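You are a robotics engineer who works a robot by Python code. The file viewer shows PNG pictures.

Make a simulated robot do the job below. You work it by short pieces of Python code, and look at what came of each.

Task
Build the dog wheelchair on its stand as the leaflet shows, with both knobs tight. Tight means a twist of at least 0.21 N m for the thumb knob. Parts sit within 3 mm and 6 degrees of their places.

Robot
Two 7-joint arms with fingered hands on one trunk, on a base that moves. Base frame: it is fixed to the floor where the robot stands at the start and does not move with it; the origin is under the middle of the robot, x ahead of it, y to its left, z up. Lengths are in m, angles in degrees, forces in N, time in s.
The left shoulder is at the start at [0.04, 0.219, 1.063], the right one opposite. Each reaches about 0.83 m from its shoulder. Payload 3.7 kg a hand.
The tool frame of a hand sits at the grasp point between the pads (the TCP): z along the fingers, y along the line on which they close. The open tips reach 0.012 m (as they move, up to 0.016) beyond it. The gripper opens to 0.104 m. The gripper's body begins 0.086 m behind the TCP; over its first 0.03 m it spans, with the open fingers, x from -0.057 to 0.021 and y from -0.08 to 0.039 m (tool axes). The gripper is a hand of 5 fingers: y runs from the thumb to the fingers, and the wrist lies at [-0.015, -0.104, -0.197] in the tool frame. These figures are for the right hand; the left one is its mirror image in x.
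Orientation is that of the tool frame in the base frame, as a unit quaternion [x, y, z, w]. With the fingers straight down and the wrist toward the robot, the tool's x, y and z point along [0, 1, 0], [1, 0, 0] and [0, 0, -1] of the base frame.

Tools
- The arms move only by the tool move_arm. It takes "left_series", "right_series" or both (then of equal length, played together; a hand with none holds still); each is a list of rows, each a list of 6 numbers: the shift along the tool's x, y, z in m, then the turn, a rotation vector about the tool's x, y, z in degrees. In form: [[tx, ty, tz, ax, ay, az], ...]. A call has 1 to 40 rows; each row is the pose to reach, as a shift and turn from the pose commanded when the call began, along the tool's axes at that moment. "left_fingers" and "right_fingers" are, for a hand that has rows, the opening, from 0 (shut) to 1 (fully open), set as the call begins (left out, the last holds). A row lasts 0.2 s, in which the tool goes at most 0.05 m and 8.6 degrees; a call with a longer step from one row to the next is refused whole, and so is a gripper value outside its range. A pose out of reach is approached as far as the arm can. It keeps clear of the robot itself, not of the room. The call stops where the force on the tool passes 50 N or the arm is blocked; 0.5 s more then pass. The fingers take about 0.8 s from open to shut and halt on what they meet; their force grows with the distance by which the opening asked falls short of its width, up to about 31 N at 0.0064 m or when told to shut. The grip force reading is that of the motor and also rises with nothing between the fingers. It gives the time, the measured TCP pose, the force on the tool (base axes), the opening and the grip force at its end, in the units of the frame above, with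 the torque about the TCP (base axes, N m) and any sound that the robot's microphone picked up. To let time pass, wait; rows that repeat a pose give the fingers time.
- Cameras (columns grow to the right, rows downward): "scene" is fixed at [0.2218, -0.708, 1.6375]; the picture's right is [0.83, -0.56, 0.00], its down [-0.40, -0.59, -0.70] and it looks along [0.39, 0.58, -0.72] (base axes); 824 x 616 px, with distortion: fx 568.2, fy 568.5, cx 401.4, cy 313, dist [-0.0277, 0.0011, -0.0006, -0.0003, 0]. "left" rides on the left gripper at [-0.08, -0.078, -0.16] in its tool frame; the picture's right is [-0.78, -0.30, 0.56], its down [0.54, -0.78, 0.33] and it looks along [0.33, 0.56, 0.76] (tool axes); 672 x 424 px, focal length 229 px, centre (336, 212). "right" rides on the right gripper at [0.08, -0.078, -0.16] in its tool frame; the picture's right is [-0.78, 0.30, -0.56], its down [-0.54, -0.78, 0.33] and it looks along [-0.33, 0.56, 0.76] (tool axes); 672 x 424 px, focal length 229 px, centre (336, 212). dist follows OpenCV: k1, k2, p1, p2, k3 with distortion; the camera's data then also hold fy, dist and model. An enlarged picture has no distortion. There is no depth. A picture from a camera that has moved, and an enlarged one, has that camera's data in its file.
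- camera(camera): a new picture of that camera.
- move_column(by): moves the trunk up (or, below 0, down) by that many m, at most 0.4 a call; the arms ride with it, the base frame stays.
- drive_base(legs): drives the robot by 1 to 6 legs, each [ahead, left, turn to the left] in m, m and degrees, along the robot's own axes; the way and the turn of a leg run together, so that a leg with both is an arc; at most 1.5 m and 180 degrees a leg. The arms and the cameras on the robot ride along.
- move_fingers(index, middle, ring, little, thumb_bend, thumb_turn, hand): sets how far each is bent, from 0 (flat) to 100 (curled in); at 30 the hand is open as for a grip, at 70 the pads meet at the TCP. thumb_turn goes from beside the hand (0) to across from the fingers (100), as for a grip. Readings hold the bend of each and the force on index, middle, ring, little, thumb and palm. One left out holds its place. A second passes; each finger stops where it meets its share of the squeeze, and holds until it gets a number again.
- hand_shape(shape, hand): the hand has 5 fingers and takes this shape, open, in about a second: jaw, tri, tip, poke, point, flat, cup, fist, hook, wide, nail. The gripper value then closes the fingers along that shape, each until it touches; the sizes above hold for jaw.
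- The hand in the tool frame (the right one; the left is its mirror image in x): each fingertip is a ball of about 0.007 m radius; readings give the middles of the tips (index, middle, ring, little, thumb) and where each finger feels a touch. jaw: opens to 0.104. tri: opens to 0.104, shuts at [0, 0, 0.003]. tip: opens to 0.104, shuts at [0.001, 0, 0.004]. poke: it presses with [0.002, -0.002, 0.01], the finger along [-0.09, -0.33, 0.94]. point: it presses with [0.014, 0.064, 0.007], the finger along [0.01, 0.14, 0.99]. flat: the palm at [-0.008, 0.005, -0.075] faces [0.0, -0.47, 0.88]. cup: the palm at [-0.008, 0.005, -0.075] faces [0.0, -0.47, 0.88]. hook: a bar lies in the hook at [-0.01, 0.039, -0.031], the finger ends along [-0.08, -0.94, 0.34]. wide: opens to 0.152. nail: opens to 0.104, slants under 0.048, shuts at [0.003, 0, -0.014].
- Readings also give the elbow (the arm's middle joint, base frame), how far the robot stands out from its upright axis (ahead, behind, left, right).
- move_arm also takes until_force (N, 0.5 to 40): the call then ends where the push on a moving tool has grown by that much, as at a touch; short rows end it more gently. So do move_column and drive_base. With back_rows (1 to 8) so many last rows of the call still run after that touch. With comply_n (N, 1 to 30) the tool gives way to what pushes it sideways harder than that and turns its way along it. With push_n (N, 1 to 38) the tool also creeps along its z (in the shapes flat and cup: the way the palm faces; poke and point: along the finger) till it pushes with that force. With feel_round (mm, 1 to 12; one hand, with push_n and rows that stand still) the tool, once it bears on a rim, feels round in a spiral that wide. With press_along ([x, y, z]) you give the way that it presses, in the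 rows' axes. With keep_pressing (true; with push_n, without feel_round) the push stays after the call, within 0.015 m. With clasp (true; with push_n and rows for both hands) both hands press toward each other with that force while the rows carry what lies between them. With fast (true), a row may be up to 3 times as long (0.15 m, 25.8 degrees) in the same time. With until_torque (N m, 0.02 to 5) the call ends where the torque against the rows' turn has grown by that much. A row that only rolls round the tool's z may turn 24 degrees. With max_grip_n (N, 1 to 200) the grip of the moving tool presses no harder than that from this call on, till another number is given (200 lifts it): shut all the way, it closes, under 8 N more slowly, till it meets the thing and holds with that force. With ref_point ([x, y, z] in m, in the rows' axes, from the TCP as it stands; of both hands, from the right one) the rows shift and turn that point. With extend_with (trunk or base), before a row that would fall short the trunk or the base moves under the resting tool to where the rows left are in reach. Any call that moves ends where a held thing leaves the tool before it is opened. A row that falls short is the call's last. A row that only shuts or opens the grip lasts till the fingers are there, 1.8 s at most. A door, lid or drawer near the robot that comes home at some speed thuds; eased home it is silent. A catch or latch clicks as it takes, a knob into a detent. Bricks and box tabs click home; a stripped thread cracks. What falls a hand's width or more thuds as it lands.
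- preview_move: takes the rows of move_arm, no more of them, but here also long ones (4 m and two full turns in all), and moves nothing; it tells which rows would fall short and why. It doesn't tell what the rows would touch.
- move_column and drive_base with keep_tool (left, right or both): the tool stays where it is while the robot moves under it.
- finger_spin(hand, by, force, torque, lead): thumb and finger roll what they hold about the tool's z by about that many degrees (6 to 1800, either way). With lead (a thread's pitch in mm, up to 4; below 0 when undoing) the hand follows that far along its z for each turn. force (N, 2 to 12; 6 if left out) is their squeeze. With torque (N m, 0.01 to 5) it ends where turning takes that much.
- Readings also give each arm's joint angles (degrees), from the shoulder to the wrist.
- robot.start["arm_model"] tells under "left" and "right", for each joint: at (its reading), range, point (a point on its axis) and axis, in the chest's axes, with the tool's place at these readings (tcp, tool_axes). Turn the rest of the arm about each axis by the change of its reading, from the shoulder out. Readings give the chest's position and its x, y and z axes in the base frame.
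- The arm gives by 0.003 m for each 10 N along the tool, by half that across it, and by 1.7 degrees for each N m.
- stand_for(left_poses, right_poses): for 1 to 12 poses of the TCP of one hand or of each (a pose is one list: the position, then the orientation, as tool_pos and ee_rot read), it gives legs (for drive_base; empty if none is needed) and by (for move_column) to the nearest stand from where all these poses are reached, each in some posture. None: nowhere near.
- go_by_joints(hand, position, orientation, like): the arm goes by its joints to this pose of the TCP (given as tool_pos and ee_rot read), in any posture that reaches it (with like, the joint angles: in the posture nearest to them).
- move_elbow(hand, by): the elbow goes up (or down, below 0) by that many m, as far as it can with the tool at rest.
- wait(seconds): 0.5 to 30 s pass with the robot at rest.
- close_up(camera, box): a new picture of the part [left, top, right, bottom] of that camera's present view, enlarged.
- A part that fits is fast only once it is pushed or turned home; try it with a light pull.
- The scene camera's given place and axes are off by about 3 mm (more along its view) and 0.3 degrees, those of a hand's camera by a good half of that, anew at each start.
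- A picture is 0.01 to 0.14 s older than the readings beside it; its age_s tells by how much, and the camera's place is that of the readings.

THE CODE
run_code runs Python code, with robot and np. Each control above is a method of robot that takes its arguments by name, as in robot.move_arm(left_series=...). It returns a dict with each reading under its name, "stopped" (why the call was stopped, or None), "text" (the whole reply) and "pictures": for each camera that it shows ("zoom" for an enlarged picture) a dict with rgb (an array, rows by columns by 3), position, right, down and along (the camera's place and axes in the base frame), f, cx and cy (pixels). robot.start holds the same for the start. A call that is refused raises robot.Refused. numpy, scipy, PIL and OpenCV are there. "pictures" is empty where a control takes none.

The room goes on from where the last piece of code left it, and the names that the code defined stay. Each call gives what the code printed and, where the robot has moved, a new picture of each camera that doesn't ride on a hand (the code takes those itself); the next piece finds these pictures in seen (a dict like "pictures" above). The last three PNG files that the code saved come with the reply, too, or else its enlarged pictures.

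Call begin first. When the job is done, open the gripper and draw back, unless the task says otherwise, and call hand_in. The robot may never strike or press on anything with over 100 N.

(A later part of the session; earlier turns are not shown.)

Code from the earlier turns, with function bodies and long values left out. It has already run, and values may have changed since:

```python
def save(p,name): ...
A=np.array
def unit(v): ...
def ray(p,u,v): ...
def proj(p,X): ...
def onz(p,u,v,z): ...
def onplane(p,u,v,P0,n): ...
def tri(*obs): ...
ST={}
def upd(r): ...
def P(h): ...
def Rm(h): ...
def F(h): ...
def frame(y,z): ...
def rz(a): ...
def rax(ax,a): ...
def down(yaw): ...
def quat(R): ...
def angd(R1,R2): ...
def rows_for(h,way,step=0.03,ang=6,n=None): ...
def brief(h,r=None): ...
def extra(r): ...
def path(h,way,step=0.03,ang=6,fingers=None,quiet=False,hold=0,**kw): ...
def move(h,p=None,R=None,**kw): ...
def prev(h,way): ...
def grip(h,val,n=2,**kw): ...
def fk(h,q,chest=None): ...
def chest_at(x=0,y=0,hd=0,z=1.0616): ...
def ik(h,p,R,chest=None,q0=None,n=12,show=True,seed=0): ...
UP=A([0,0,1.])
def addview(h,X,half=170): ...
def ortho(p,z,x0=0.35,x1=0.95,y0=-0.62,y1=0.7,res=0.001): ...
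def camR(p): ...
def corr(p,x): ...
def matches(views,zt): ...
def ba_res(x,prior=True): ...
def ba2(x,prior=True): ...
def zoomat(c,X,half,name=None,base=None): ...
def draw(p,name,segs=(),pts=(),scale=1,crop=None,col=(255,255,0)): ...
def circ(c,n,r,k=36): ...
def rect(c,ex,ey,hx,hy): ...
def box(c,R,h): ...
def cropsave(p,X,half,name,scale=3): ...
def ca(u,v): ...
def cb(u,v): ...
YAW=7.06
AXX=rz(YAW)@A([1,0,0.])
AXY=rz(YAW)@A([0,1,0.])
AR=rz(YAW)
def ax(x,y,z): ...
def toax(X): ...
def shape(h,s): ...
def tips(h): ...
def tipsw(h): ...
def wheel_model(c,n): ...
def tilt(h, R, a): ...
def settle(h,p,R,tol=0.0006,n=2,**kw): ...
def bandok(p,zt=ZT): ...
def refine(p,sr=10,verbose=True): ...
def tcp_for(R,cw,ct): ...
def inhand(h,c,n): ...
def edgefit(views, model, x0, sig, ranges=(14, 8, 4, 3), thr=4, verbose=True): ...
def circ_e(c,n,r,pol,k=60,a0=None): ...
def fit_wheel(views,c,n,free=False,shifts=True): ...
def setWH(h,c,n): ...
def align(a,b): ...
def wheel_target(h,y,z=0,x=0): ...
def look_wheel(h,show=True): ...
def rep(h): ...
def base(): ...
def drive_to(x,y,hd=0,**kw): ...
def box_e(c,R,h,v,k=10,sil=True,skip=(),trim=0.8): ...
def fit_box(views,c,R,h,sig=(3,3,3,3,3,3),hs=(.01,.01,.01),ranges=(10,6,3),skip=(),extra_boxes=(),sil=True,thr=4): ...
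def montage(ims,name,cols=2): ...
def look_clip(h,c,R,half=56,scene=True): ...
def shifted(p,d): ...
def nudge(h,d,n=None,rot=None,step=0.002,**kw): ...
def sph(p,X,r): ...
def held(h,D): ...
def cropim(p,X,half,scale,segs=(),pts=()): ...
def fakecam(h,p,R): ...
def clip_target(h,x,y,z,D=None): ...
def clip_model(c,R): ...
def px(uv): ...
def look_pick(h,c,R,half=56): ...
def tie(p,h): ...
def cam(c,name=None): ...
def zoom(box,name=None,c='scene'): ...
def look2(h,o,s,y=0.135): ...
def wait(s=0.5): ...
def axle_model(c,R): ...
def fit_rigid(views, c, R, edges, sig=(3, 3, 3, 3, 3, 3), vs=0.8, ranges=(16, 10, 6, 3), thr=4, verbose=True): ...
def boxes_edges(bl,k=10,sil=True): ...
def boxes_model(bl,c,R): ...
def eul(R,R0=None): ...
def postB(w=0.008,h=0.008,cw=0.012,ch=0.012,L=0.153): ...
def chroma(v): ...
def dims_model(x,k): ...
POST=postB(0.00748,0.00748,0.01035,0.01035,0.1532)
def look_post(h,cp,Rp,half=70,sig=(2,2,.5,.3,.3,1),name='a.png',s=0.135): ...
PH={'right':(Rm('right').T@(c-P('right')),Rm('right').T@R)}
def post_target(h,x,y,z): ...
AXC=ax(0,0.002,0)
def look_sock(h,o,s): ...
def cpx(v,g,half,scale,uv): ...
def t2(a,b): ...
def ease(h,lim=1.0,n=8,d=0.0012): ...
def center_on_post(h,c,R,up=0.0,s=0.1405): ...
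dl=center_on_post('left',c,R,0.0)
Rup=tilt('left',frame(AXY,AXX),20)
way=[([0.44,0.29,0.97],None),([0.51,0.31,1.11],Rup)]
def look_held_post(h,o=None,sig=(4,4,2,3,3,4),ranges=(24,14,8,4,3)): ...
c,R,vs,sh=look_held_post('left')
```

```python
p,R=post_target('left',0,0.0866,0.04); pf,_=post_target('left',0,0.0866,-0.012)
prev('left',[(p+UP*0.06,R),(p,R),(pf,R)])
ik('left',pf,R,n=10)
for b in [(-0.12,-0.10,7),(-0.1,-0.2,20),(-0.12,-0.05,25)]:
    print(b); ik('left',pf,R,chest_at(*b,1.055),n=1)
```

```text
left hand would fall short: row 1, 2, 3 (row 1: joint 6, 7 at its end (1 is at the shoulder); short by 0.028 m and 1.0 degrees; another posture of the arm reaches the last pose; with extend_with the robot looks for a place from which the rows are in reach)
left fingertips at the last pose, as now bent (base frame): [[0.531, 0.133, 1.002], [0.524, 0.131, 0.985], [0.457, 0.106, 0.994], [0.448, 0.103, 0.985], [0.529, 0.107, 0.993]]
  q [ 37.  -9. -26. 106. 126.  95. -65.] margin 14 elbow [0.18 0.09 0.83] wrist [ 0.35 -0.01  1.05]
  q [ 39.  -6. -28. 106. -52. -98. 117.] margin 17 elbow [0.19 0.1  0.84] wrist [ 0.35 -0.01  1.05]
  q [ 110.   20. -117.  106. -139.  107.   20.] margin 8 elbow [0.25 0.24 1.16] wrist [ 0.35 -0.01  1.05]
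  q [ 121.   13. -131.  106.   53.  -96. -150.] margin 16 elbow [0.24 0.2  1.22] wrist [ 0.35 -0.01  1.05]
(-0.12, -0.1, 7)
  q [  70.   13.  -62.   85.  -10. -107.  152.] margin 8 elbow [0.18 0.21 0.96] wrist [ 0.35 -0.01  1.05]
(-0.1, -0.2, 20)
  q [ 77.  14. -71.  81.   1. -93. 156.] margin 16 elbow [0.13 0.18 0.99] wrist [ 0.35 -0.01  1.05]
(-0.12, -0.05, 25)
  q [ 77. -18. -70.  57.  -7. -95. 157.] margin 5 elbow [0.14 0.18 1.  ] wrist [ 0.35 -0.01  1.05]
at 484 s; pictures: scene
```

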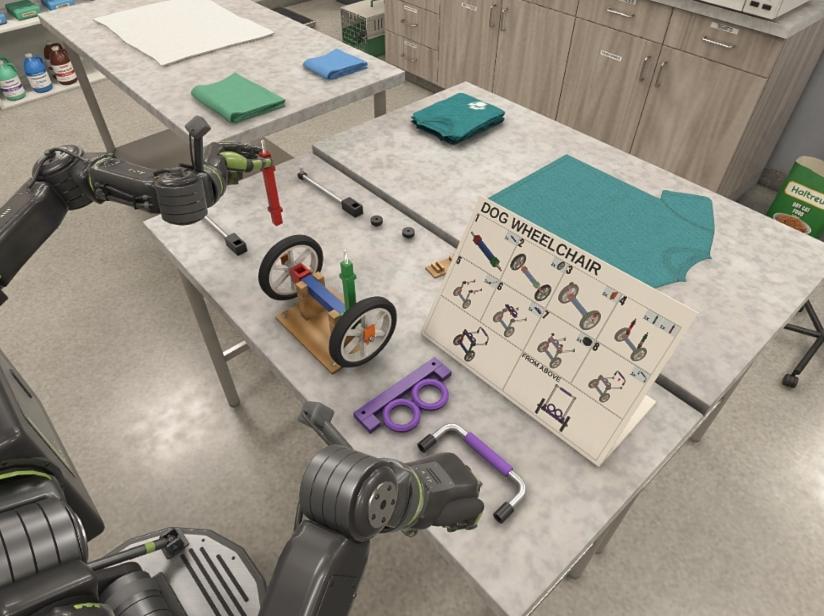

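```python
drive_to(-0.10,-0.20,20,keep_tool='left'); brief('left')
p,R=post_target('left',0,0.0866,0.04); pf,_=post_target('left',0,0.0866,-0.012)
r=prev('left',[(p+UP*0.06,R),(p,R),(pf,R)])
if 'every row' in r['text']:
    move('left',p+UP*0.06,R,step=0.012); move('left',p,R,step=0.008,until_force=2); wait()
    c,R,vs,sh=look_held_post('left')
```

```text
base [-0.0871 -0.2052 20.5   ] None
left t=486.9 p=[0.5217 0.1804 1.1077] F=[-0.4 -0.8 -1.5] M=[-0.02  0.04 -0.03] gap=0.0085 grip=18.3 j=[ 96.  24. -82.  84.  22. -89. 156.]
every row is in reach
left fingertips at the last pose, as now bent (base frame): [[0.531, 0.132, 1.002], [0.525, 0.131, 0.985], [0.457, 0.106, 0.994], [0.449, 0.104, 0.985], [0.53, 0.107, 0.994]]
left t=488.6 p=[0.5247 0.121  1.1061] F=[1.  0.  0.3] M=[ 0.02 -0.01 -0.01] gap=0.0085 grip=18.3 j=[ 97.  17. -82.  83.  22. -95. 159.]
   >> left joints allow a turn about the tool's z of: [140.0, -90.0]
   err mm [-1.5  2.5 -1.1] deg 0.46
left t=491.4 p=[0.5279 0.1187 1.0482] F=[-0.2  0.5 -0.6] M=[ 0.03  0.   -0.02] gap=0.0085 grip=17.6 j=[ 86.  16. -78.  84.  11. -96. 160.]
   >> left joints allow a turn about the tool's z of: [180.0, -90.0]
   err mm [1.7 0.2 1. ] deg 0.21
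edgefit n 386 med px 0.47 inl 0.75 x [-2.961 -5.927  1.054 -1.381  0.512  0.486  1.362  2.126 -0.292 -0.208 -0.332  0.065]
bottom [-3.5 79.3 41.4] axis [0.01  0.024 1.   ] yaw 0.6
at 492 s; pictures: scene, a.png
```

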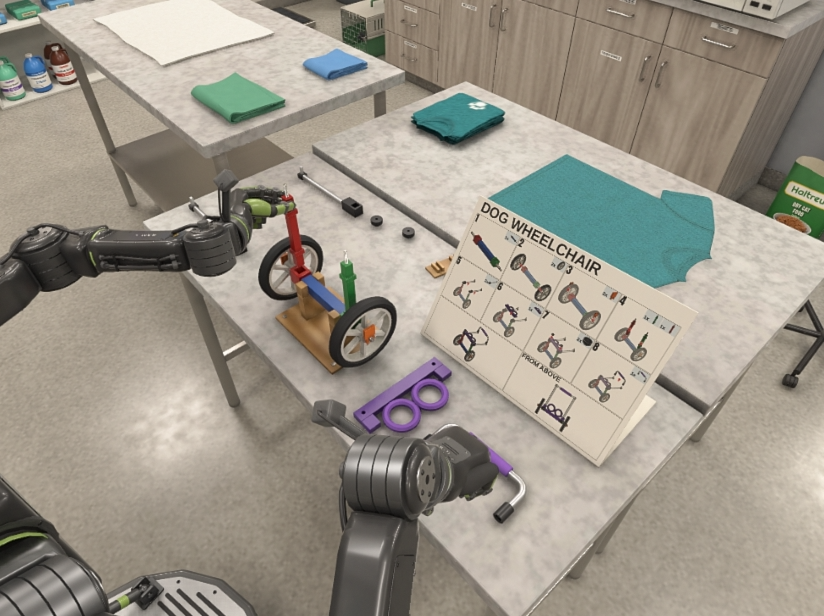

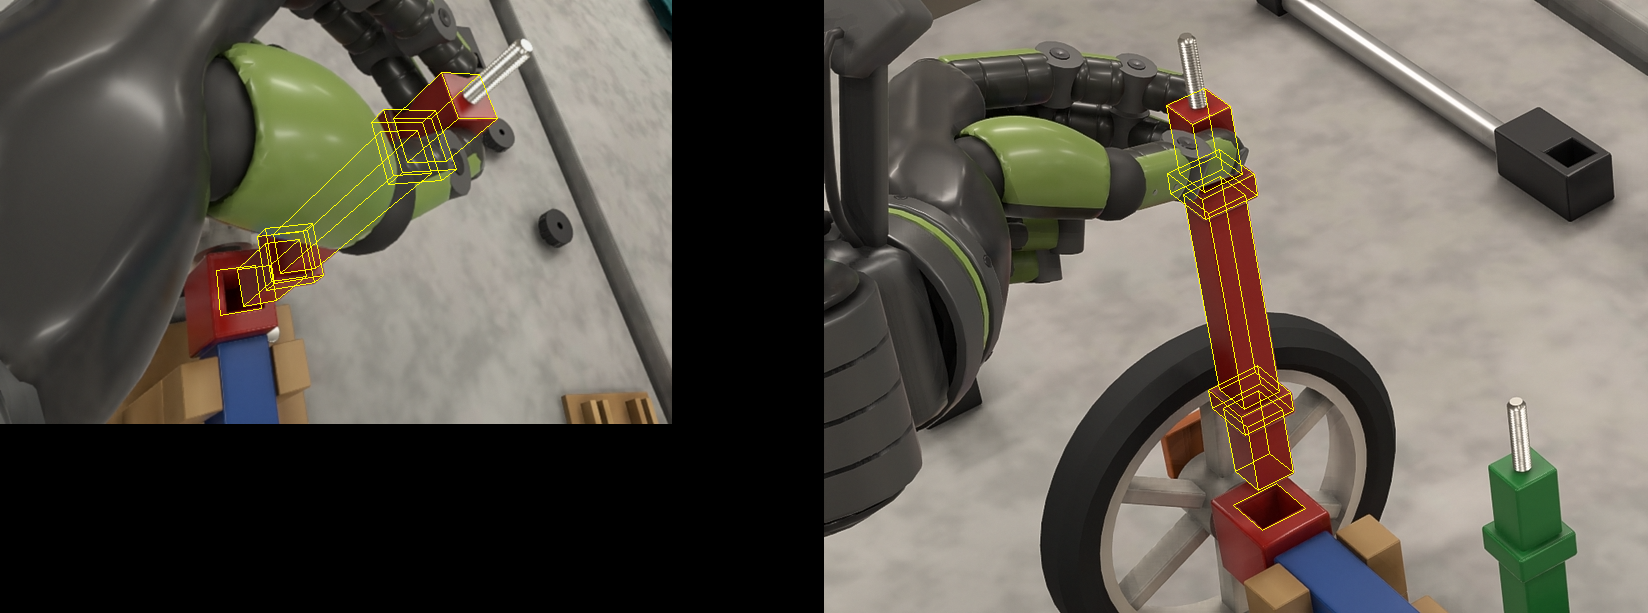

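```python
p,R=post_target('left',0.0005,0.087,0.025); move('left',p,R,step=0.004,until_force=2); wait()
def look_sock(h,o,s):
    g=ax(0,s*0.0846+0.002,0.022); v1=zoomat(h,g,56); v2=zoomat(o,g,56 if o!='scene' else 69); c,R=held(h,PH)
    m=boxes_model(POST[:2],c,R)+[rect(ax(0,s*0.0846+0.002,0.0176),AXX,AXY,0.0094,0.0094)]
    montage([cropim(v1,g,130,2.4),cropim(v2,g,78,4),cropim(v1,g,130,2.4,m),cropim(v2,g,78,4,m)],'a.png'); return v1,v2,g
v1,v2,g=look_sock('left','scene',1)
```

```text
left t=493.3 p=[0.5292 0.1215 1.0318] F=[-0.2  0.  -0.5] M=[-0.02 -0.01 -0.02] gap=0.0085 grip=17.8 j=[ 82.  16. -75.  85.   6. -95. 157.]
   >> left joints allow a turn about the tool's z of: [180.0, -90.0]
   err mm [1.8 1.7 0.3] deg 0.54
at 494 s; pictures: scene, a.png
```

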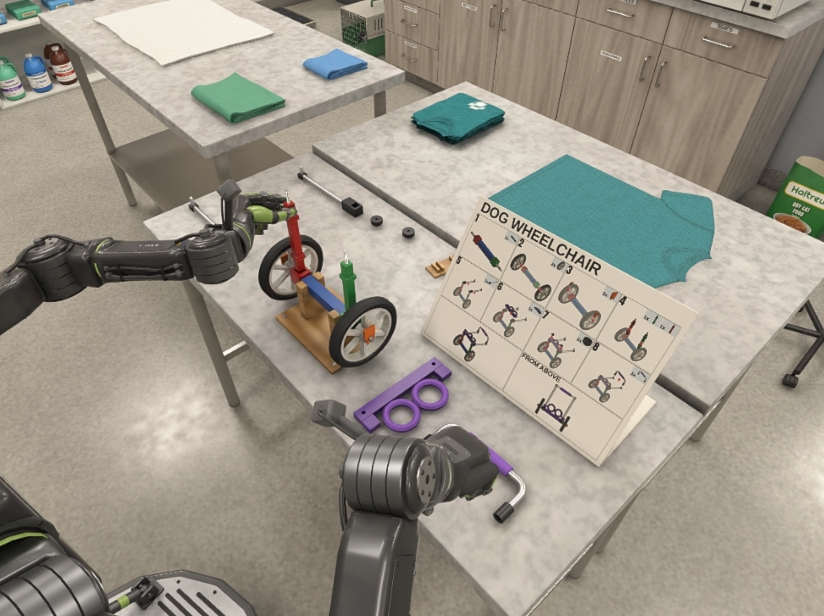

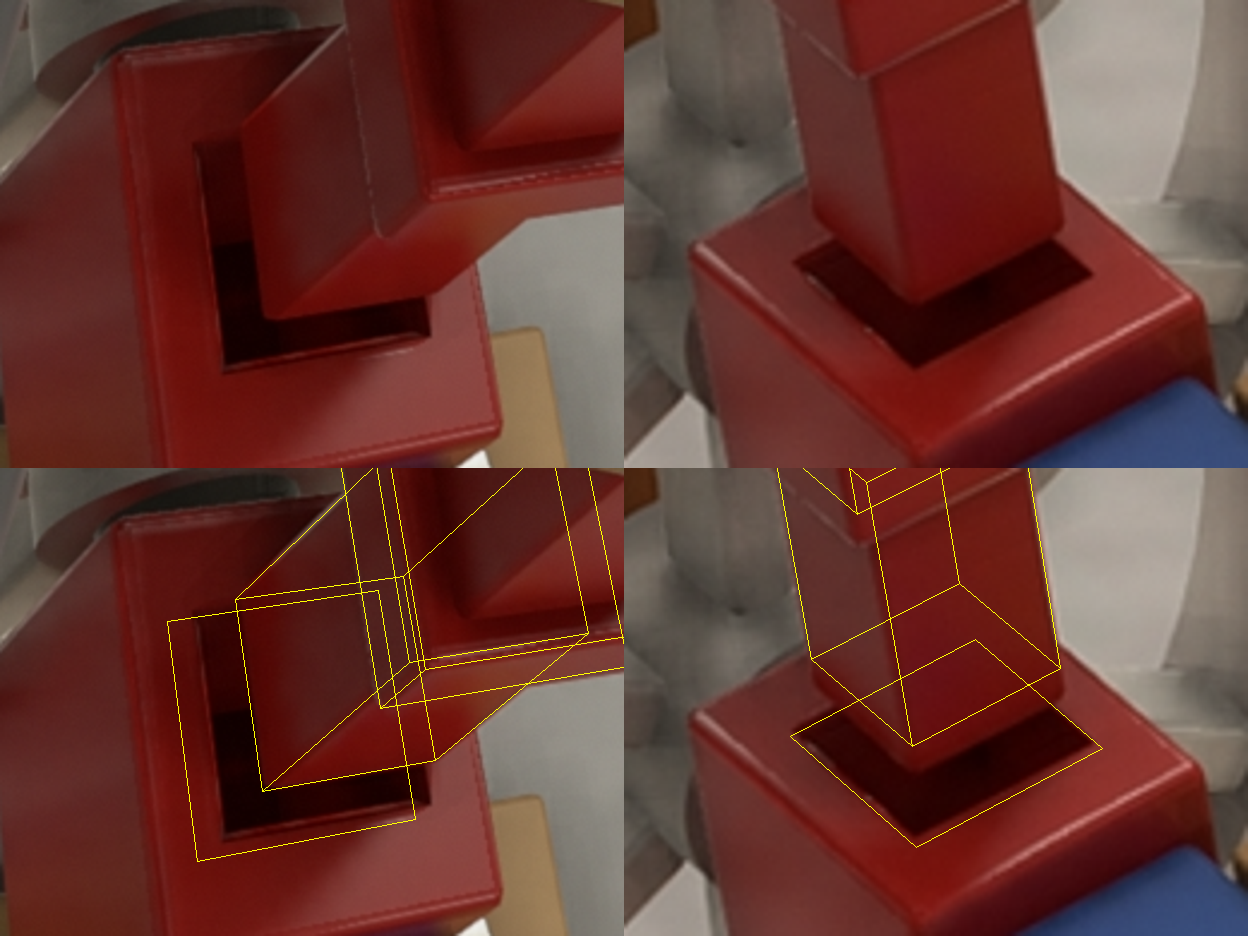

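```python
def t2(a,b): X,e=tri(cpx(v1,g,130,2.4,a),cpx(v2,g,78,4,(b[0]-624,b[1]))); return toax(X)*1000,e
S_=[t2((193,143),(792,263)),t2((222,374),(917,371)),t2((432,337),(1096,273))]
P_=[t2((241,124),(812,214)),t2((265,321),(912,307)),t2((436,292),(1066,231))]
for x in S_+P_: print(x)
dd=(P_[0][0]+P_[2][0])/2-(S_[0][0]+S_[2][0])/2; print('offset',dd,P_[1][0]-S_[1][0]-A([1.4,1.4,0]))
```

```text
(array([-8.1398, 96.5248, 17.9373]), array([0.7771, 0.7771]))
(array([-7.9581, 78.3881, 17.5883]), array([0.6642, 0.6642]))
(array([ 9.9796, 77.971 , 18.3271]), array([0.6648, 0.6648]))
(array([-5.6364, 96.2234, 22.16  ]), array([0.7641, 0.7641]))
(array([-6.0275, 80.6307, 22.268 ]), array([0.833, 0.833]))
(array([ 9.2708, 80.5706, 21.7688]), array([0.6957, 0.6957]))
offset [0.8973 1.1491 3.8322] [0.5306 0.8426 4.6797]
at 494 s; pictures: none, as the robot has not moved
```

```python
nudge('left',-AXX*0.0008-AXY*0.001)
r=nudge('left',-UP*0.012,step=0.001,until_force=3)
def press_home(h,fmax=6,n=8,d=0.001):
    r=wait()
    if 'heard' in r['text']: return True
    for i in range(n):
        r=nudge(h,-UP*d,step=0.0007,hold=2)
        if 'heard' in r['text']: return True
        if F(h)[2]>fmax: break
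    return 'heard' in wait(1)['text']
if not r['stopped']:
    r=nudge('left',-UP*0.026,step=0.001,until_force=3)
    if 'heard' not in r['text']: print(press_home('left'))
v1,v2,g=look_sock('left','scene',1)
```

```text
left p=[0.5277 0.1179 1.0315] Fax=[-0.3  0.4 -0.9] Max=[-0.01  0.04  0.01] gap=0.0085 ff=[9.1, 9.6, 0.0, 0.0, 17.6, 0.0] 
left p=[0.5283 0.1182 1.02  ] Fax=[ 0.1  0.5 -0.1] Max=[ 0.02 -0.    0.01] gap=0.0086 ff=[9.2, 11.5, 0.0, 0.0, 17.7, 0.0] 
left p=[0.5277 0.1179 1.0016] Fax=[-0.6  0.8  1.5] Max=[ 0.02 -0.   -0.01] gap=0.0085 ff=[9.4, 12.5, 0.0, 0.1, 17.6, 0.0] STOP stopped in row 22 (left hand): the force on the tool changed by as much as was asked; the 
   >> heard: snap
at 502 s; pictures: scene, a.png
```

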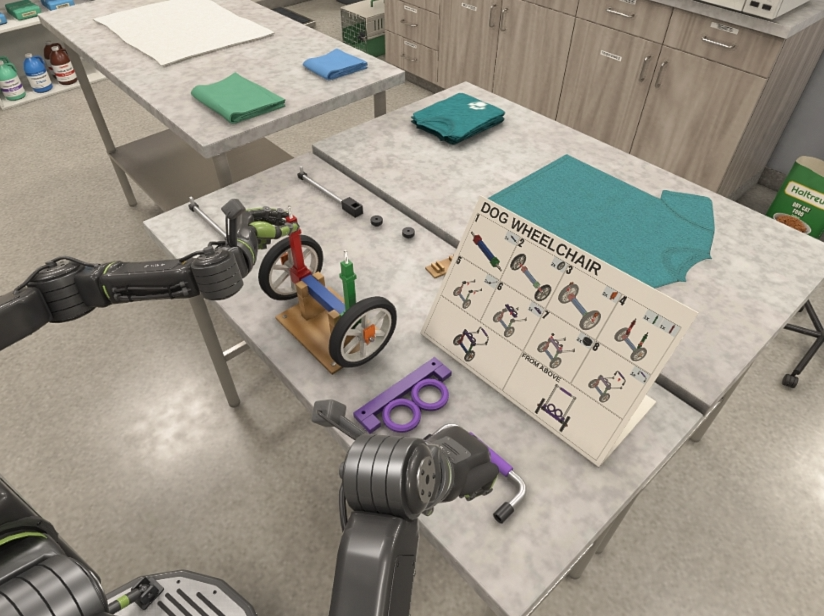

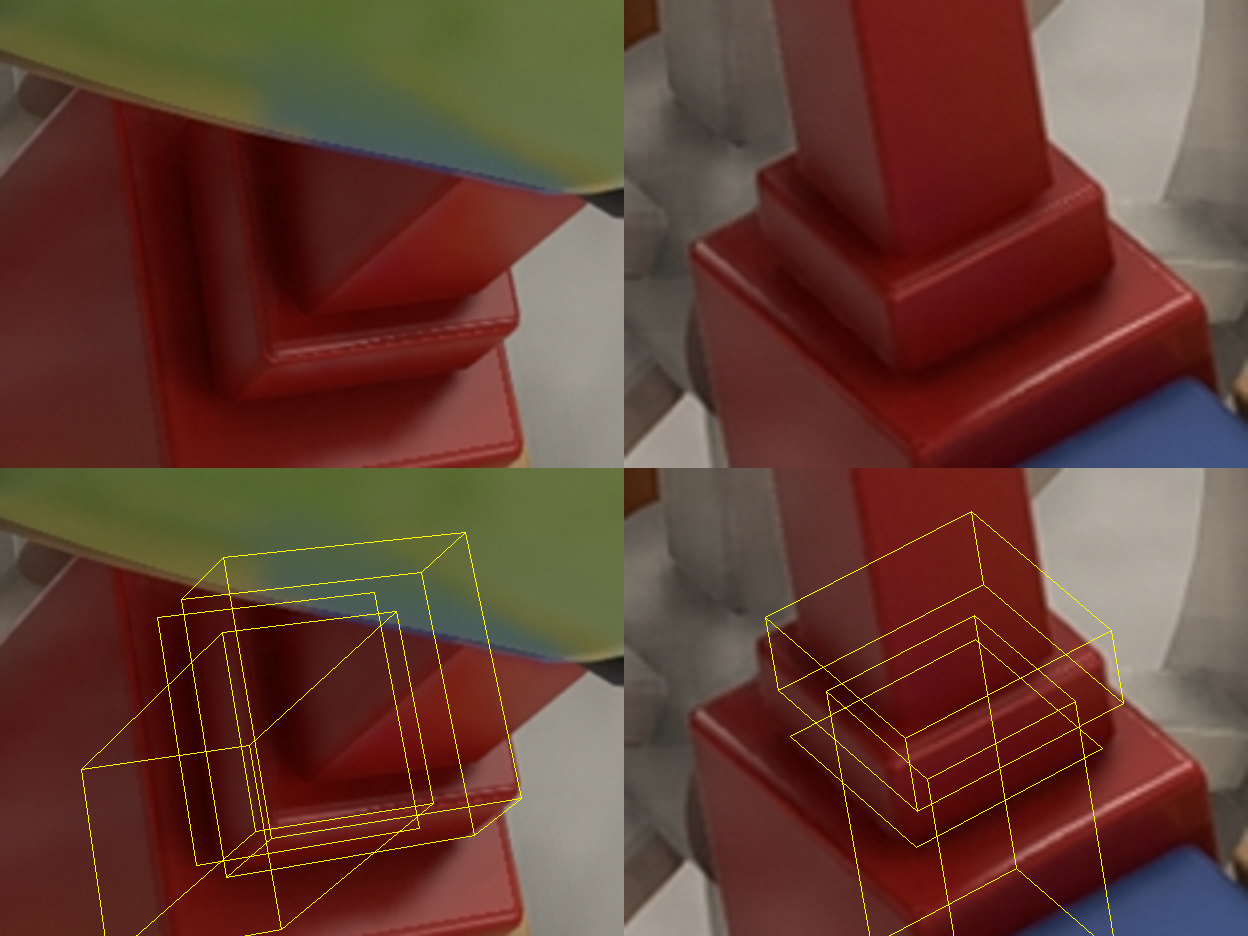

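```python
ease('left')
grip('left',0.38,n=3)
nudge('left',-AXX*0.035+UP*0.01,step=0.004,until_force=2.5)
move('left',P('left')-AXX*0.03+UP*0.07+AXY*0.03,None,step=0.02)
move('left',[0.40,0.30,1.05],down(YAW),step=0.02,ang=5)
move('right',[0.33,-0.45,1.05],down(10),step=0.025)
drive_to(0.0,0.12,0); brief('left'); brief('right')
move('left',[0.47,0.55,0.93],down(YAW),step=0.02); wait()
rc=A([0.49,0.46,0.79])
a1=zoomat('left',rc,170,'a.png'); a2=zoomat('scene',rc,69,'b.png')
```

```text
left p=[0.5278 0.118  1.0017] Fax=[ 0.2 -1.  -4.5] Max=[0.01 0.04 0.02] gap=0.0078 ff=[9.2, 7.0, 0.0, 0.0, 17.2, 0.0] 
left t=505.0 p=[0.528  0.1178 1.0044] F=[ 0.  -0.1  0.6] M=[-0.01 -0.02  0.  ] gap=0.0394 grip=0.0 j=[ 74.  15. -69.  85.  -2. -94. 154.]
   >> left joints allow a turn about the tool's z of: [190.0, -90.0]
left p=[0.4936 0.1131 1.0143] Fax=[ 0.1 -0.   0.3] Max=[0.   0.02 0.01] gap=0.0393 ff=[0.0, 0.1, 0.0, 0.1, 0.0, 0.0] 
left t=509.6 p=[0.4597 0.1407 1.0817] F=[-0.2  0.8  0.4] M=[-0.01  0.01 -0.01] gap=0.0393 grip=0.0 j=[  78.   23.  -62.  103.    4. -106.  146.]
   >> left joints allow a turn about the tool's z of: [360.0, -40.0]
   err mm [-0.4  1.5 -2.6] deg None
left t=514.5 p=[0.3999 0.2994 1.0504] F=[ 0.2 -0.5  0.9] M=[-0.01 -0.03  0.  ] gap=0.0393 grip=0.0 j=[ 95.  42. -63.  66.  75. -82.   8.]
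   >> left joints allow a turn about the tool's z of: [50.0, -100.0]
   err mm [-0.1 -0.6  0.4] deg 0.56
right t=516.0 p=[ 0.3311 -0.4514  1.051 ] F=[ 0.3 -0.7  0.7] M=[ 0.01 -0.05  0.  ] gap=0.0405 grip=0.0 j=[ 156.   97. -108.  134.  -90.  104. -135.]
   >> right joints allow a turn about the tool's z of: [30.0, -30.0]
   err mm [ 1.1 -1.4  1. ] deg 0.37
base [ 0.0574  0.0951 -0.1   ] None
left t=518.6 p=[0.6871 0.3984 1.0498] F=[-0.4 -0.8  0.3] M=[-0.02 -0.02  0.03] gap=0.0393 grip=0.1 j=[ 94.  42. -63.  67.  75. -82.   8.]
right t=518.6 p=[ 0.3615 -0.2808  1.0498] F=[ 0.5 -0.2 -0.5] M=[-0.01  0.01  0.02] gap=0.0405 grip=0.0 j=[ 156.   96. -108.  134.  -90.  104. -135.]
left t=522.6 p=[0.4706 0.5504 0.9302] F=[0.4 0.2 0.1] M=[0.01 0.   0.01] gap=0.0393 grip=0.0 j=[ 71.  96. -64. 115.  77. -63.  31.]
   >> left joints allow a turn about the tool's z of: [180.0, -70.0]
   err mm [0.6 0.4 0.2] deg 0.27
at 523 s; pictures: scene, a.png, b.png
```

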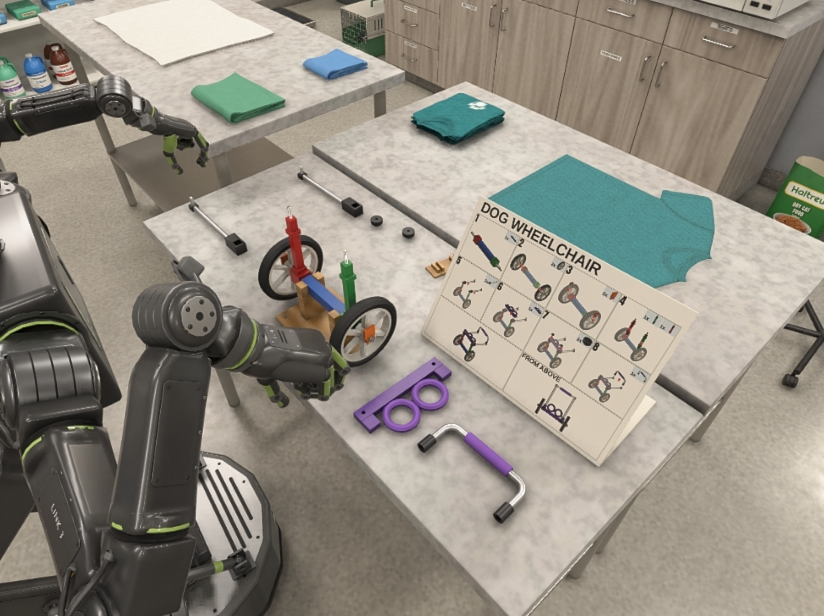

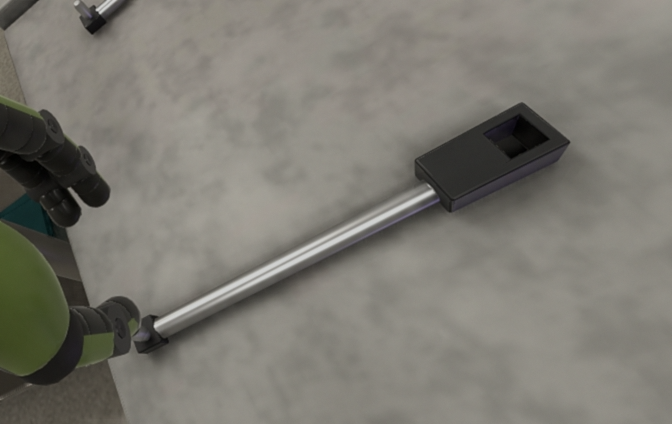

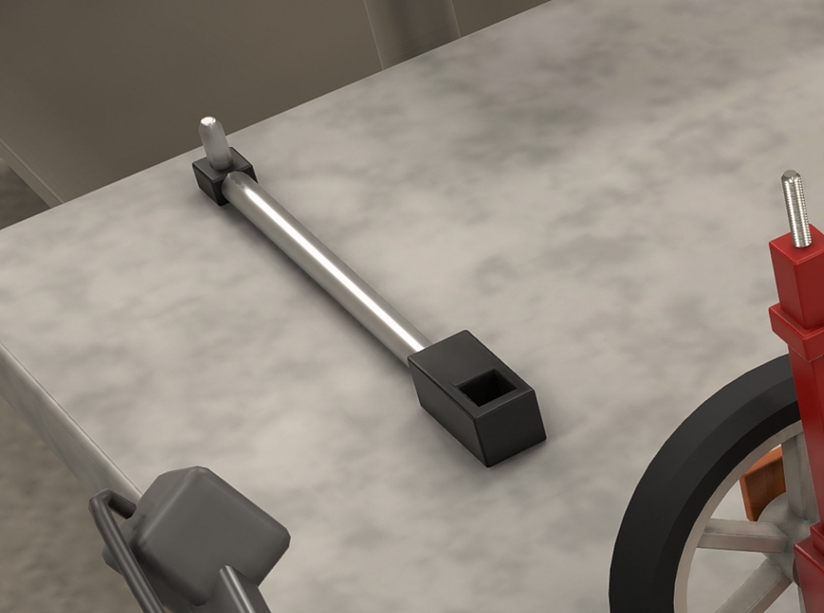

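```python
pts={'back_far':((523,102),(535,389)),'back_near':((571,141),(473,419)),'front_far':((415,160),(467,329)),'front_near':((451,200),(408,356)),'h_back_far':((520,113),(517,389)),'h_back_near':((550,138),(478,408)),'h_front_near':((511,160),(455,386)),'h_front_far':((482,133),(495,367))}
T={}
for k,(a,b) in pts.items():
    T[k],e=tri((a1,*a),(a2,*b)); print(k,T[k],e.round(1))
hc=np.mean([T[k] for k in T if k.startswith('h_')],0); d=unit((T['front_far']+T['front_near']-T['back_far']-T['back_near'])*A([1,1,0])); n_=np.cross(UP,d)
print(hc,np.degrees(np.arctan2(d[1],d[0]))); print({k:((v-hc)@np.column_stack([d,n_,UP])*1000).round(1).tolist() for k,v in T.items()})
X=onplane(a2,208,120,hc,n_); print('pin top',(X-hc)@np.column_stack([d,n_,UP])*1000)
X=onplane(a2,222,166,hc,n_); print('pin base',(X-hc)@np.column_stack([d,n_,UP])*1000)
X=onplane(a2,489,467,T['back_near'],d); print('bottom',(X-hc)@np.column_stack([d,n_,UP])*1000)
print(tri((a1,160,327),(a2,237,186)))
```

```text
back_far [0.5036 0.3611 0.8055] [0.6 0.6]
back_near [0.4767 0.3577 0.8056] [0.1 0.1]
front_far [0.4969 0.4137 0.8049] [0.5 0.5]
front_near [0.4708 0.4107 0.805 ] [0.4 0.4]
h_back_far [0.4983 0.3652 0.8057] [0. 0.]
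h_back_near [0.4812 0.363  0.8057] [0.3 0.3]
h_front_near [0.4785 0.3806 0.806 ] [0.3 0.3]
h_front_far [0.4963 0.3828 0.806 ] [0.3 0.3]
[0.4886 0.3729 0.8058] 96.82268612832279
{'back_far': [-13.5, -13.5, -0.3], 'back_near': [-13.6, 13.6, -0.3], 'front_far': [39.5, -13.1, -0.9], 'front_near': [39.7, 13.2, -0.9], 'h_back_far': [-8.8, -8.7, -0.1], 'h_back_near': [-9.0, 8.5, -0.2], 'h_front_near': [8.8, 9.1, 0.1], 'h_front_far': [8.9, -8.8, 0.2]}
pin top [233.8946   0.       6.8707]
pin base [234.9424   0.     -17.3534]
bottom [-13.6393  12.5469 -25.1923]
(array([0.4613, 0.5914, 0.7862]), array([0.1121, 0.1121]))
at 523 s; pictures: none, as the robot has not moved
```

```python
RAILB=[((0.0131,0,-0.013),(0.0265,0.0131,0.0127),())]
def rail_model(c,R): return boxes_model(RAILB,c,R)+[rect(c,R[:,0],R[:,1],0.0088,0.0088),A([c+R@A([0.04,0,-0.019]),c+R@A([0.235,0,-0.019]),c+R@A([0.235,0,0.007])])]
rc2=hc.copy(); Rr2=rz(96.8)
for tl in (0,20):
  for y in(0.087,-0.083):
    for b in [(0.05,0.05,0,1.2),(0.08,-0.05,0,1.2)]:
        print(tl,y,b); ik('left',ax(0.024,y,0.135),tilt('left',down(YAW-90),tl),chest_at(*b),n=1)
print('pick far'); 
for b in [(0.12,0.2,0,1.055),(0.12,0.2,0,1.2)]: ik('left',A([0.79,0.38,0.797]),tilt('left',down(YAW),15),chest_at(*b),n=1)
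```

```text
0 0.087 (0.05, 0.05, 0, 1.2)
  q [ 76.  34. -70.  87.  99. -71. -35.] margin 44 elbow [0.36 0.43 1.14] wrist [0.56 0.23 1.2 ]
0 0.087 (0.08, -0.05, 0, 1.2)
  q [ 73.  50. -67.  95. 105. -73. -43.] margin 42 elbow [0.33 0.4  1.15] wrist [0.56 0.23 1.2 ]
0 -0.083 (0.05, 0.05, 0, 1.2)
  q [ 81.   7. -74.  66.  93. -66. -29.] margin 30 elbow [0.4  0.29 1.15] wrist [0.58 0.06 1.2 ]
0 -0.083 (0.08, -0.05, 0, 1.2)
  q [ 77.  26. -72.  86.  94. -68. -27.] margin 47 elbow [0.41 0.29 1.14] wrist [0.58 0.06 1.2 ]
20 0.087 (0.05, 0.05, 0, 1.2)
  q [ 73.  41. -70. 105.  78. -60. -28.] margin 39 elbow [0.33 0.46 1.13] wrist [0.49 0.22 1.19]
20 0.087 (0.08, -0.05, 0, 1.2)
  q [ 66.  58. -63. 112.  87. -60. -40.] margin 32 elbow [0.29 0.43 1.14] wrist [0.49 0.22 1.19]
20 -0.083 (0.05, 0.05, 0, 1.2)
  q [ 80.  13. -79.  85.  70. -58. -16.] margin 36 elbow [0.4  0.32 1.15] wrist [0.51 0.05 1.19]
20 -0.083 (0.08, -0.05, 0, 1.2)
  q [ 72.  29. -68. 103.  69. -64. -20.] margin 41 elbow [0.39 0.31 1.12] wrist [0.51 0.05 1.19]
pick far
  q [ 67.  16. -56.  62.  22. -82.  37.] margin 33 elbow [0.45 0.49 0.94] wrist [0.69 0.33 0.99]
  q [ 61.  12. -70.  45.  23. -61.  46.] margin 35 elbow [0.44 0.46 1.05] wrist [0.69 0.33 0.99]
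at 523 s; pictures: none, as the robot has not moved
```

```python
def rail_edges(c,R,v):
    E=boxes_edges(RAILB,k=14)(c,R,v)
    # tube: two silhouette lines
    a=c+R@A([0.05,0,-0.019]); d=R[:,0]; w=v['position']-a; w=unit(w-d*(w@d)); n=np.cross(d,w); t=np.linspace(0,0.165,25)[:,None]
    return E
def look_rail(h,c,R,sig=(2,2,.5,.3,.3,1.5),name='a.png',half=80,scene=True,ranges=(14,10,6,3)):
    m=c+R@A([0.013,0,-0.01]); vs=[zoomat(h,m,half)]+([zoomat('scene',m+R[:,0]*0.07,69)] if scene else [])
    c2,R2,sh=fit_rigid(vs,c,R,rail_edges,sig=sig,ranges=ranges,vs=1.5); c2=c2+sh[0]
    tw=tipsw(h)[[0,1,4]]; print('shift',((c2-c)*1000).round(1),'eul',eul(R2),'tips',((tw-c2)@R2*1000).round(1).tolist())
    montage([draw(v,None,rail_model(c2-sh[0]+s,R2),pts=tw) for v,s in zip(vs,sh)],name); return c2,R2
grip('left',0.47,n=1)
def rail_grasp(c,R):
    yaw=np.degrees(np.arctan2(R[1,0],R[0,0]))-90; Rg=down(yaw); return c+R@A([0.025,0,-0.011])-Rg@A([0,0,0.0035]),Rg
pg,Rg=rail_grasp(rc2,Rr2)
move('left',pg+UP*0.09,Rg,step=0.02); move('left',pg+UP*0.035,Rg,step=0.01); wait()
c,R=look_rail('left',rc2,Rr2)
```

```text
left t=523.7 p=[0.4706 0.5504 0.9301] F=[-0.2 -1.1  0. ] M=[-0.01  0.   -0.02] gap=0.0469 grip=0.1 j=[ 71.  96. -64. 115.  77. -63.  31.]
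   >> left joints allow a turn about the tool's z of: [180.0, -70.0]
left t=526.4 p=[0.487  0.3971 0.887 ] F=[ 0.7 -0.3  0.1] M=[ 0.   -0.01  0.01] gap=0.047 grip=0.1 j=[ 69.  76. -67. 130.  55. -77.  62.]
   >> left joints allow a turn about the tool's z of: [220.0, -110.0]
   err mm [ 1.4 -0.6 -1.3] deg 0.31
left t=528.0 p=[0.4839 0.3966 0.8331] F=[-1.   0.  -0.6] M=[ 0.04  0.   -0.01] gap=0.047 grip=0.0 j=[ 62.  76. -70. 129.  47. -70.  65.]
   >> left joints allow a turn about the tool's z of: [220.0, -110.0]
   err mm [-1.7 -1.1 -0.2] deg 0.43
edgefit n 160 med px 0.29 inl 0.89 x [ 0.497 -0.215  0.036 -0.557  1.015  0.963 -1.129  0.261 -1.233  0.056 -0.015  0.062]
shift [-0.6  0.  -1.2] eul [ 1.08  0.42 90.71] tips [[14.8, -29.9, 25.1], [31.1, -30.6, 25.3], [24.6, 33.9, 25.8]]
at 529 s; pictures: scene, a.png
```

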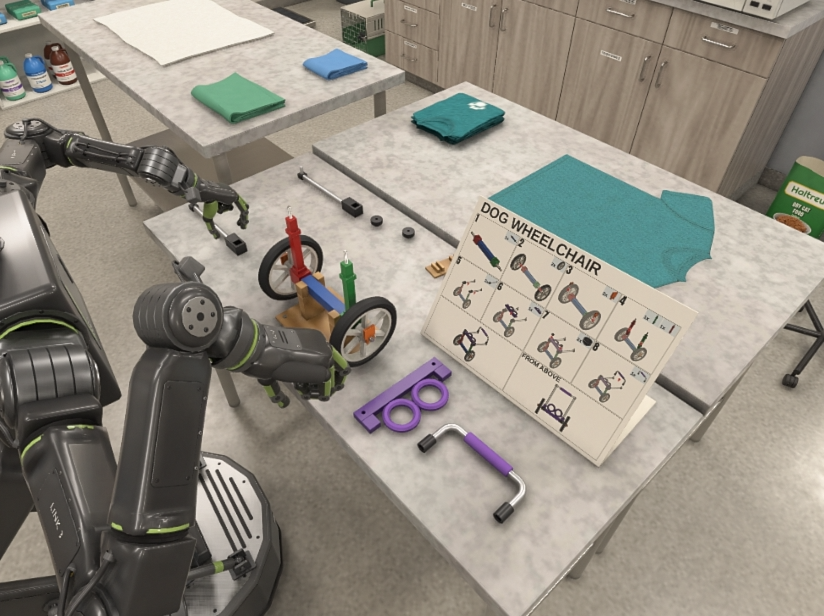

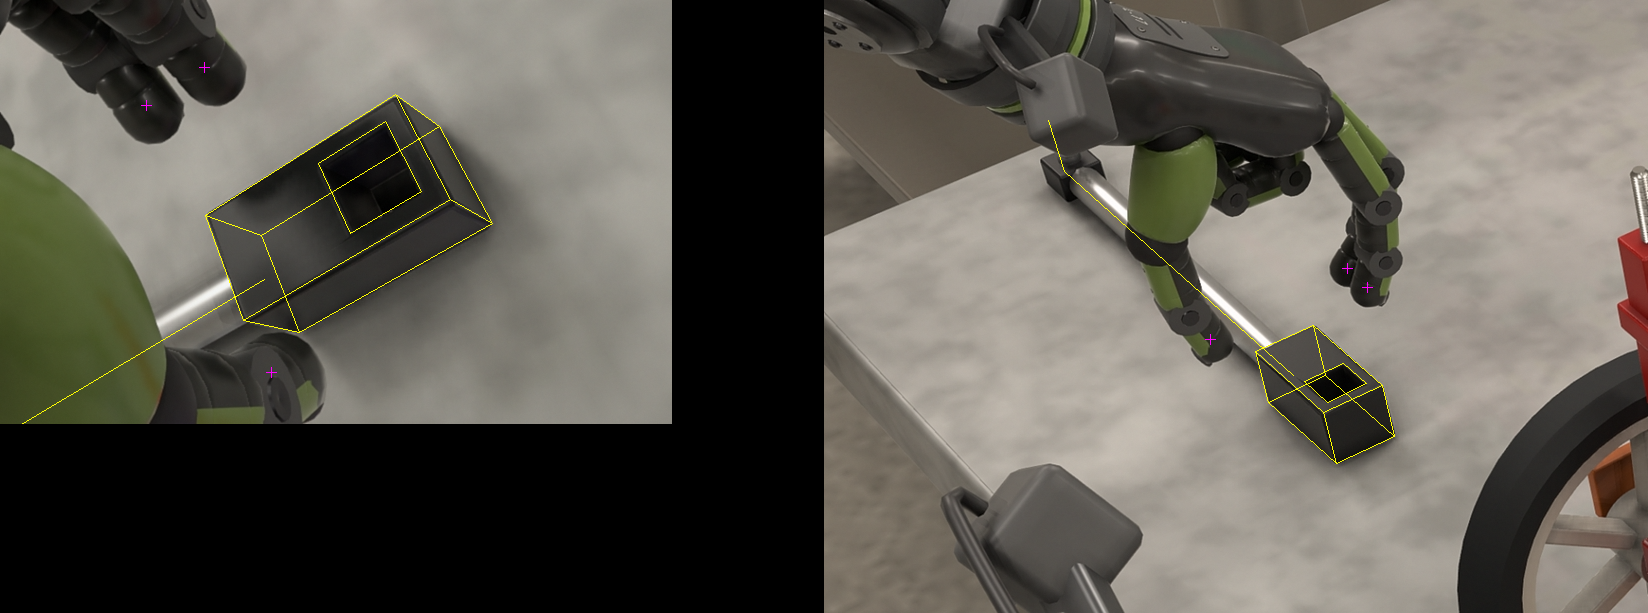

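```python
def center_on(h,c,R,tgt):
    loc=(tipsw(h)[[0,1,4]]-c)@R; mid=((loc[0]+loc[1])/2+loc[2])/2; return R@(A(tgt)-mid)
R=rz(np.degrees(np.arctan2(R[1,0],R[0,0]))-0.4)
dl=center_on('left',c,R,[0.0255,0,-0.0115]); print(dl)
nudge('left',A([dl[0],dl[1],0])); nudge('left',A([0,0,dl[2]]),step=0.003,until_force=3)
grip('left',0.0,n=4,max_grip_n=7)
grip('left',0.0,n=3,max_grip_n=25); print(ST['left_finger forces'],ST['left_touch']); wait()
c,R=look_rail('left',c,R)
RH={'left':(Rm('left').T@(c-P('left')),Rm('left').T@R)}
nudge('left',UP*0.025,step=0.004); wait(1); print(F('left'),ST['left_moment'],ST['left_touch'])
c,R=held('left',RH); c,R=look_rail('left',c,R,sig=(2,2,2,4,4,4),name='b.png')
```

```text
[ 0.0013  0.0017 -0.0369]
left p=[0.4836 0.3994 0.8337] Fax=[-0.1  0.9  0.3] Max=[ 0.01 -0.02  0.02] gap=0.047 ff=[0.1, 0.0, 0.0, 0.0, 0.0, 0.0] 
left p=[0.4853 0.3985 0.7969] Fax=[-0.9 -0.9  0. ] Max=[0.01 0.03 0.02] gap=0.047 ff=[0.0, 0.0, 0.1, 0.0, 0.0, 0.1] 
left t=534.2 p=[0.4853 0.3986 0.7968] F=[-0.7 -0.4 -0.2] M=[ 0.   -0.01 -0.01] gap=0.0231 grip=6.8 j=[ 57.  75. -72. 127.  41. -66.  67.]
   >> left joints allow a turn about the tool's z of: [220.0, -110.0]
left t=535.1 p=[0.4854 0.3985 0.7969] F=[-0.1  0.3  0.2] M=[-0.01  0.   -0.03] gap=0.0192 grip=24.4 j=[ 57.  75. -72. 127.  41. -66.  67.]
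   >> left joints allow a turn about the tool's z of: [220.0, -110.0]
[13.9, 11.5, 0.1, 0.1, 25.4, 0.0] [[-0.0072, 0.0133, 0.0046], [0.0093, 0.0133, 0.0044], None, None, [0.001, -0.0152, 0.0028]]
edgefit n 126 med px 0.37 inl 0.83 x [-0.588  1.373  0.188 -0.261  0.663 -1.101 -1.701 -1.037  0.704  0.055  0.072  0.039]
shift [-2.3  0.3  0.9] eul [ 0.69  0.18 89.21] tips [[17.5, -19.2, -12.3], [34.6, -19.3, -11.8], [25.9, 18.0, -11.1]]
left p=[0.4855 0.3983 0.8228] Fax=[ 0.3 -0.5 -0.4] Max=[-0.03  0.01 -0.03] gap=0.0191 ff=[14.2, 11.0, 0.0, 0.0, 25.1, 0.0] 
[ 0.3 -1.1 -0.6] [-0.06, -0.03, -0.03] [[-0.0086, 0.0132, 0.0041], [0.0096, 0.0134, 0.0039], None, None, [0.0004, -0.0147, 0.0031]]
edgefit n 134 med px 0.39 inl 0.86 x [ 1.469  0.522  0.559 -2.249  1.492  0.502 -0.459  0.211 -0.424  0.051  0.003  0.03 ]
shift [1.  0.7 0.1] eul [ 2.38  2.25 89.82] tips [[17.2, -18.8, -11.6], [34.2, -18.9, -10.5], [25.0, 17.6, -10.7]]
at 538 s; pictures: scene, a.png, b.png
```

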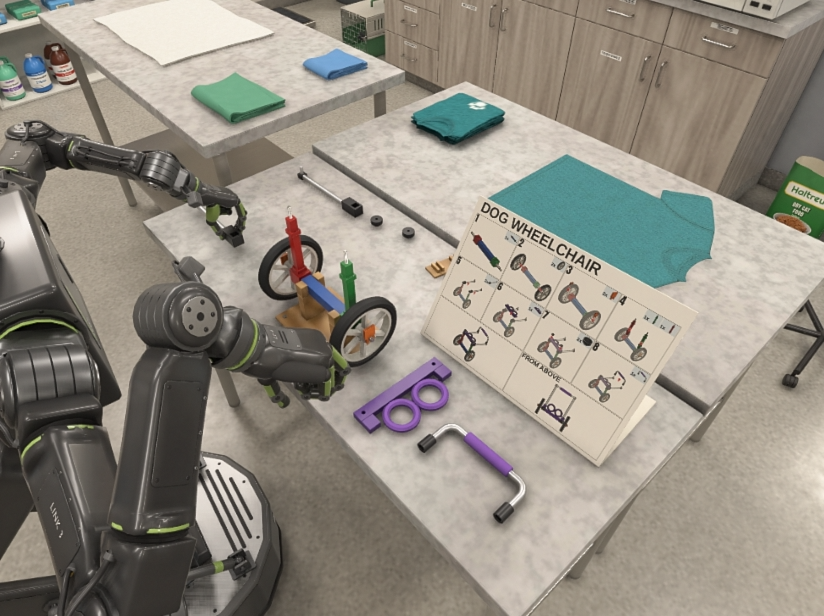

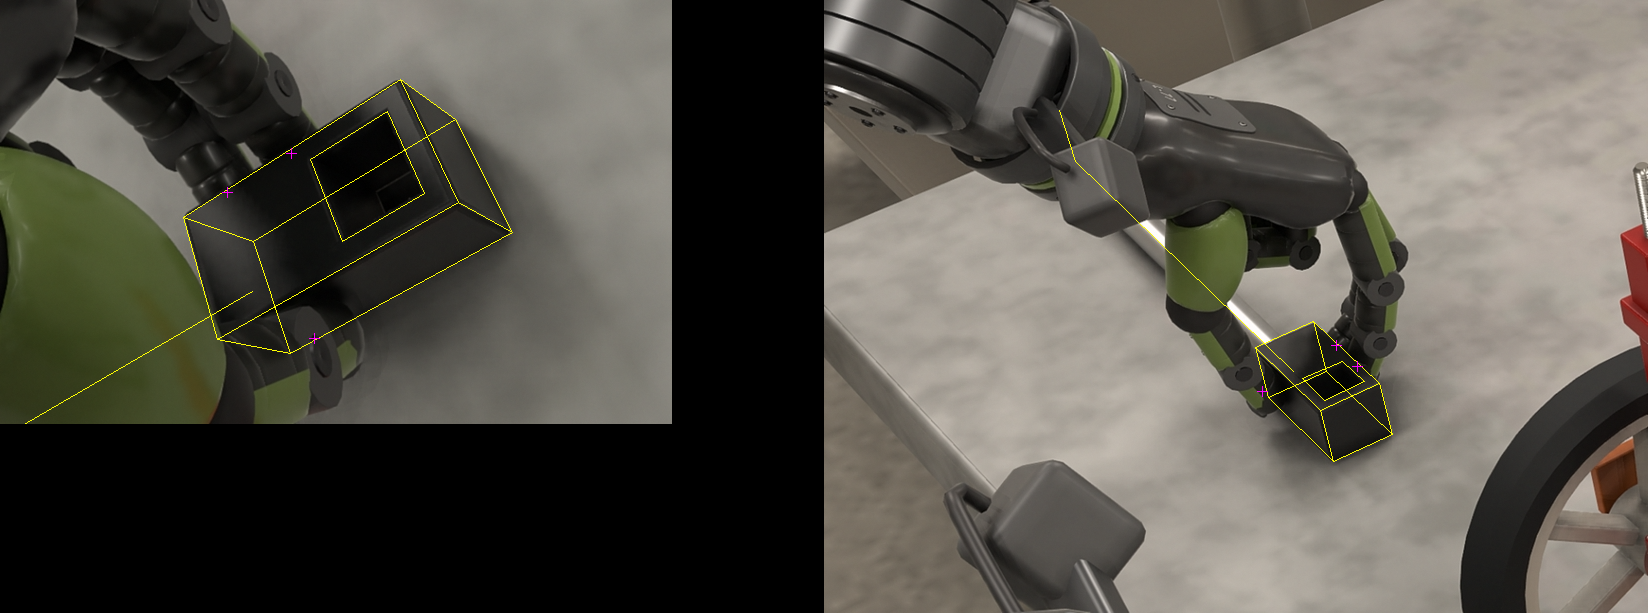

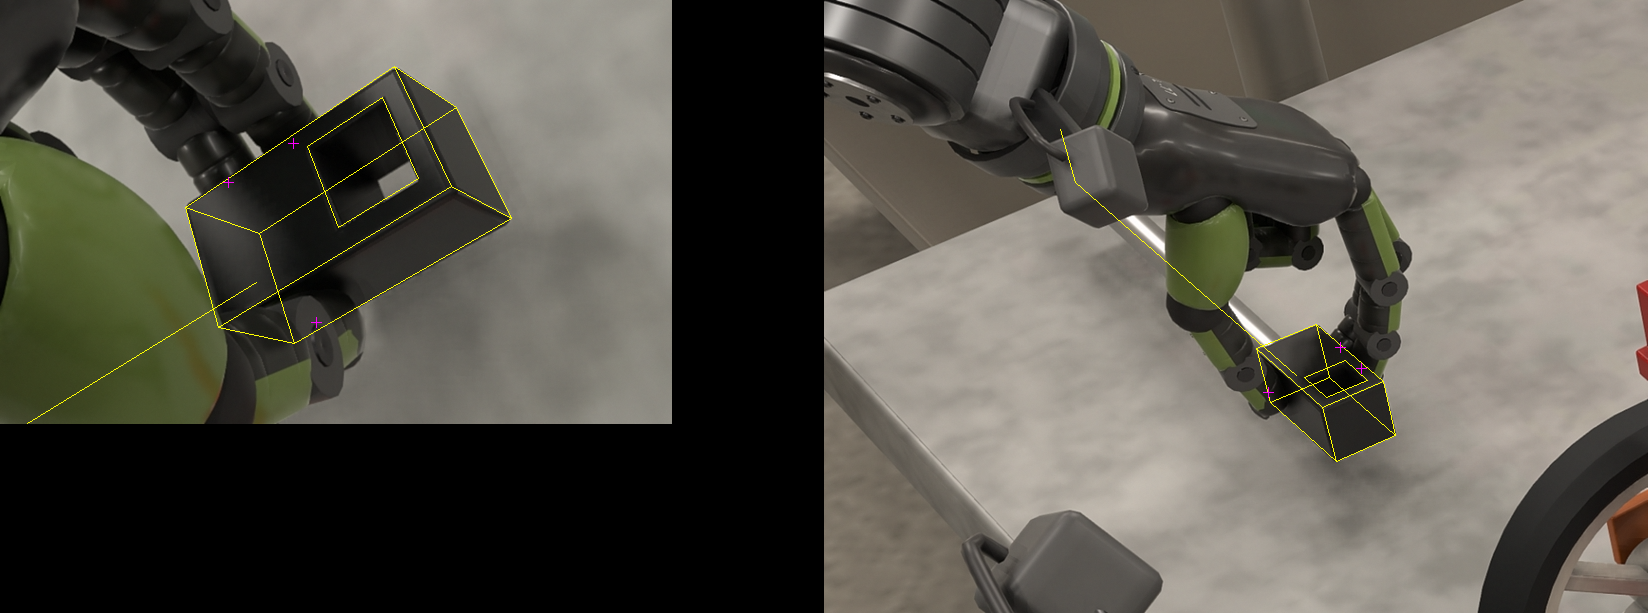

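```python
import inspect
print(c,R)
print(RH)
print(base())
print(P('left'),Rm('left'))
RH['left']=(Rm('left').T@(c-P('left')),Rm('left').T@R)
print(RH['left'])
print(RAILB, POST)
```

```text
[0.4867 0.3733 0.8312] [[-0.1196 -0.9921  0.0365]
 [ 0.992  -0.118   0.0439]
 [-0.0393  0.0415  0.9984]]
{'left': (array([-0.0252, -0.0028, -0.0079]), array([[ 1.    ,  0.0041, -0.0008],
       [ 0.0041, -1.    ,  0.0067],
       [-0.0007, -0.0067, -1.    ]]))}
[ 0.0575  0.0952 -0.1   ]
[0.4857 0.3979 0.8227] [[-0.1132  0.9936 -0.0047]
 [ 0.9936  0.1132 -0.0055]
 [-0.005  -0.0053 -1.    ]]
(array([-0.0246, -0.0018, -0.0083]), array([[ 0.9994, -0.0051,  0.0345],
       [-0.0064, -0.9993,  0.036 ],
       [ 0.0343, -0.0361, -0.9988]]))
[((0.0131, 0, -0.013), (0.0265, 0.0131, 0.0127), ())] [((0, 0, 0.01425), (0.00748, 0.00748, 0.01425), ((2, 1),)), ((0, 0, 0.0325), (0.01035, 0.01035, 0.004), ()), ((0, 0, 0.0778), (0.00748, 0.00748, 0.041), ((2, 1), (2, -1))), ((0, 0, 0.123), (0.01035, 0.01035, 0.004), ()), ((0, 0, 0.1401), (0.00748, 0.00748, 0.0131), ((2, -1),))]
at 538 s; pictures: none, as the robot has not moved
```

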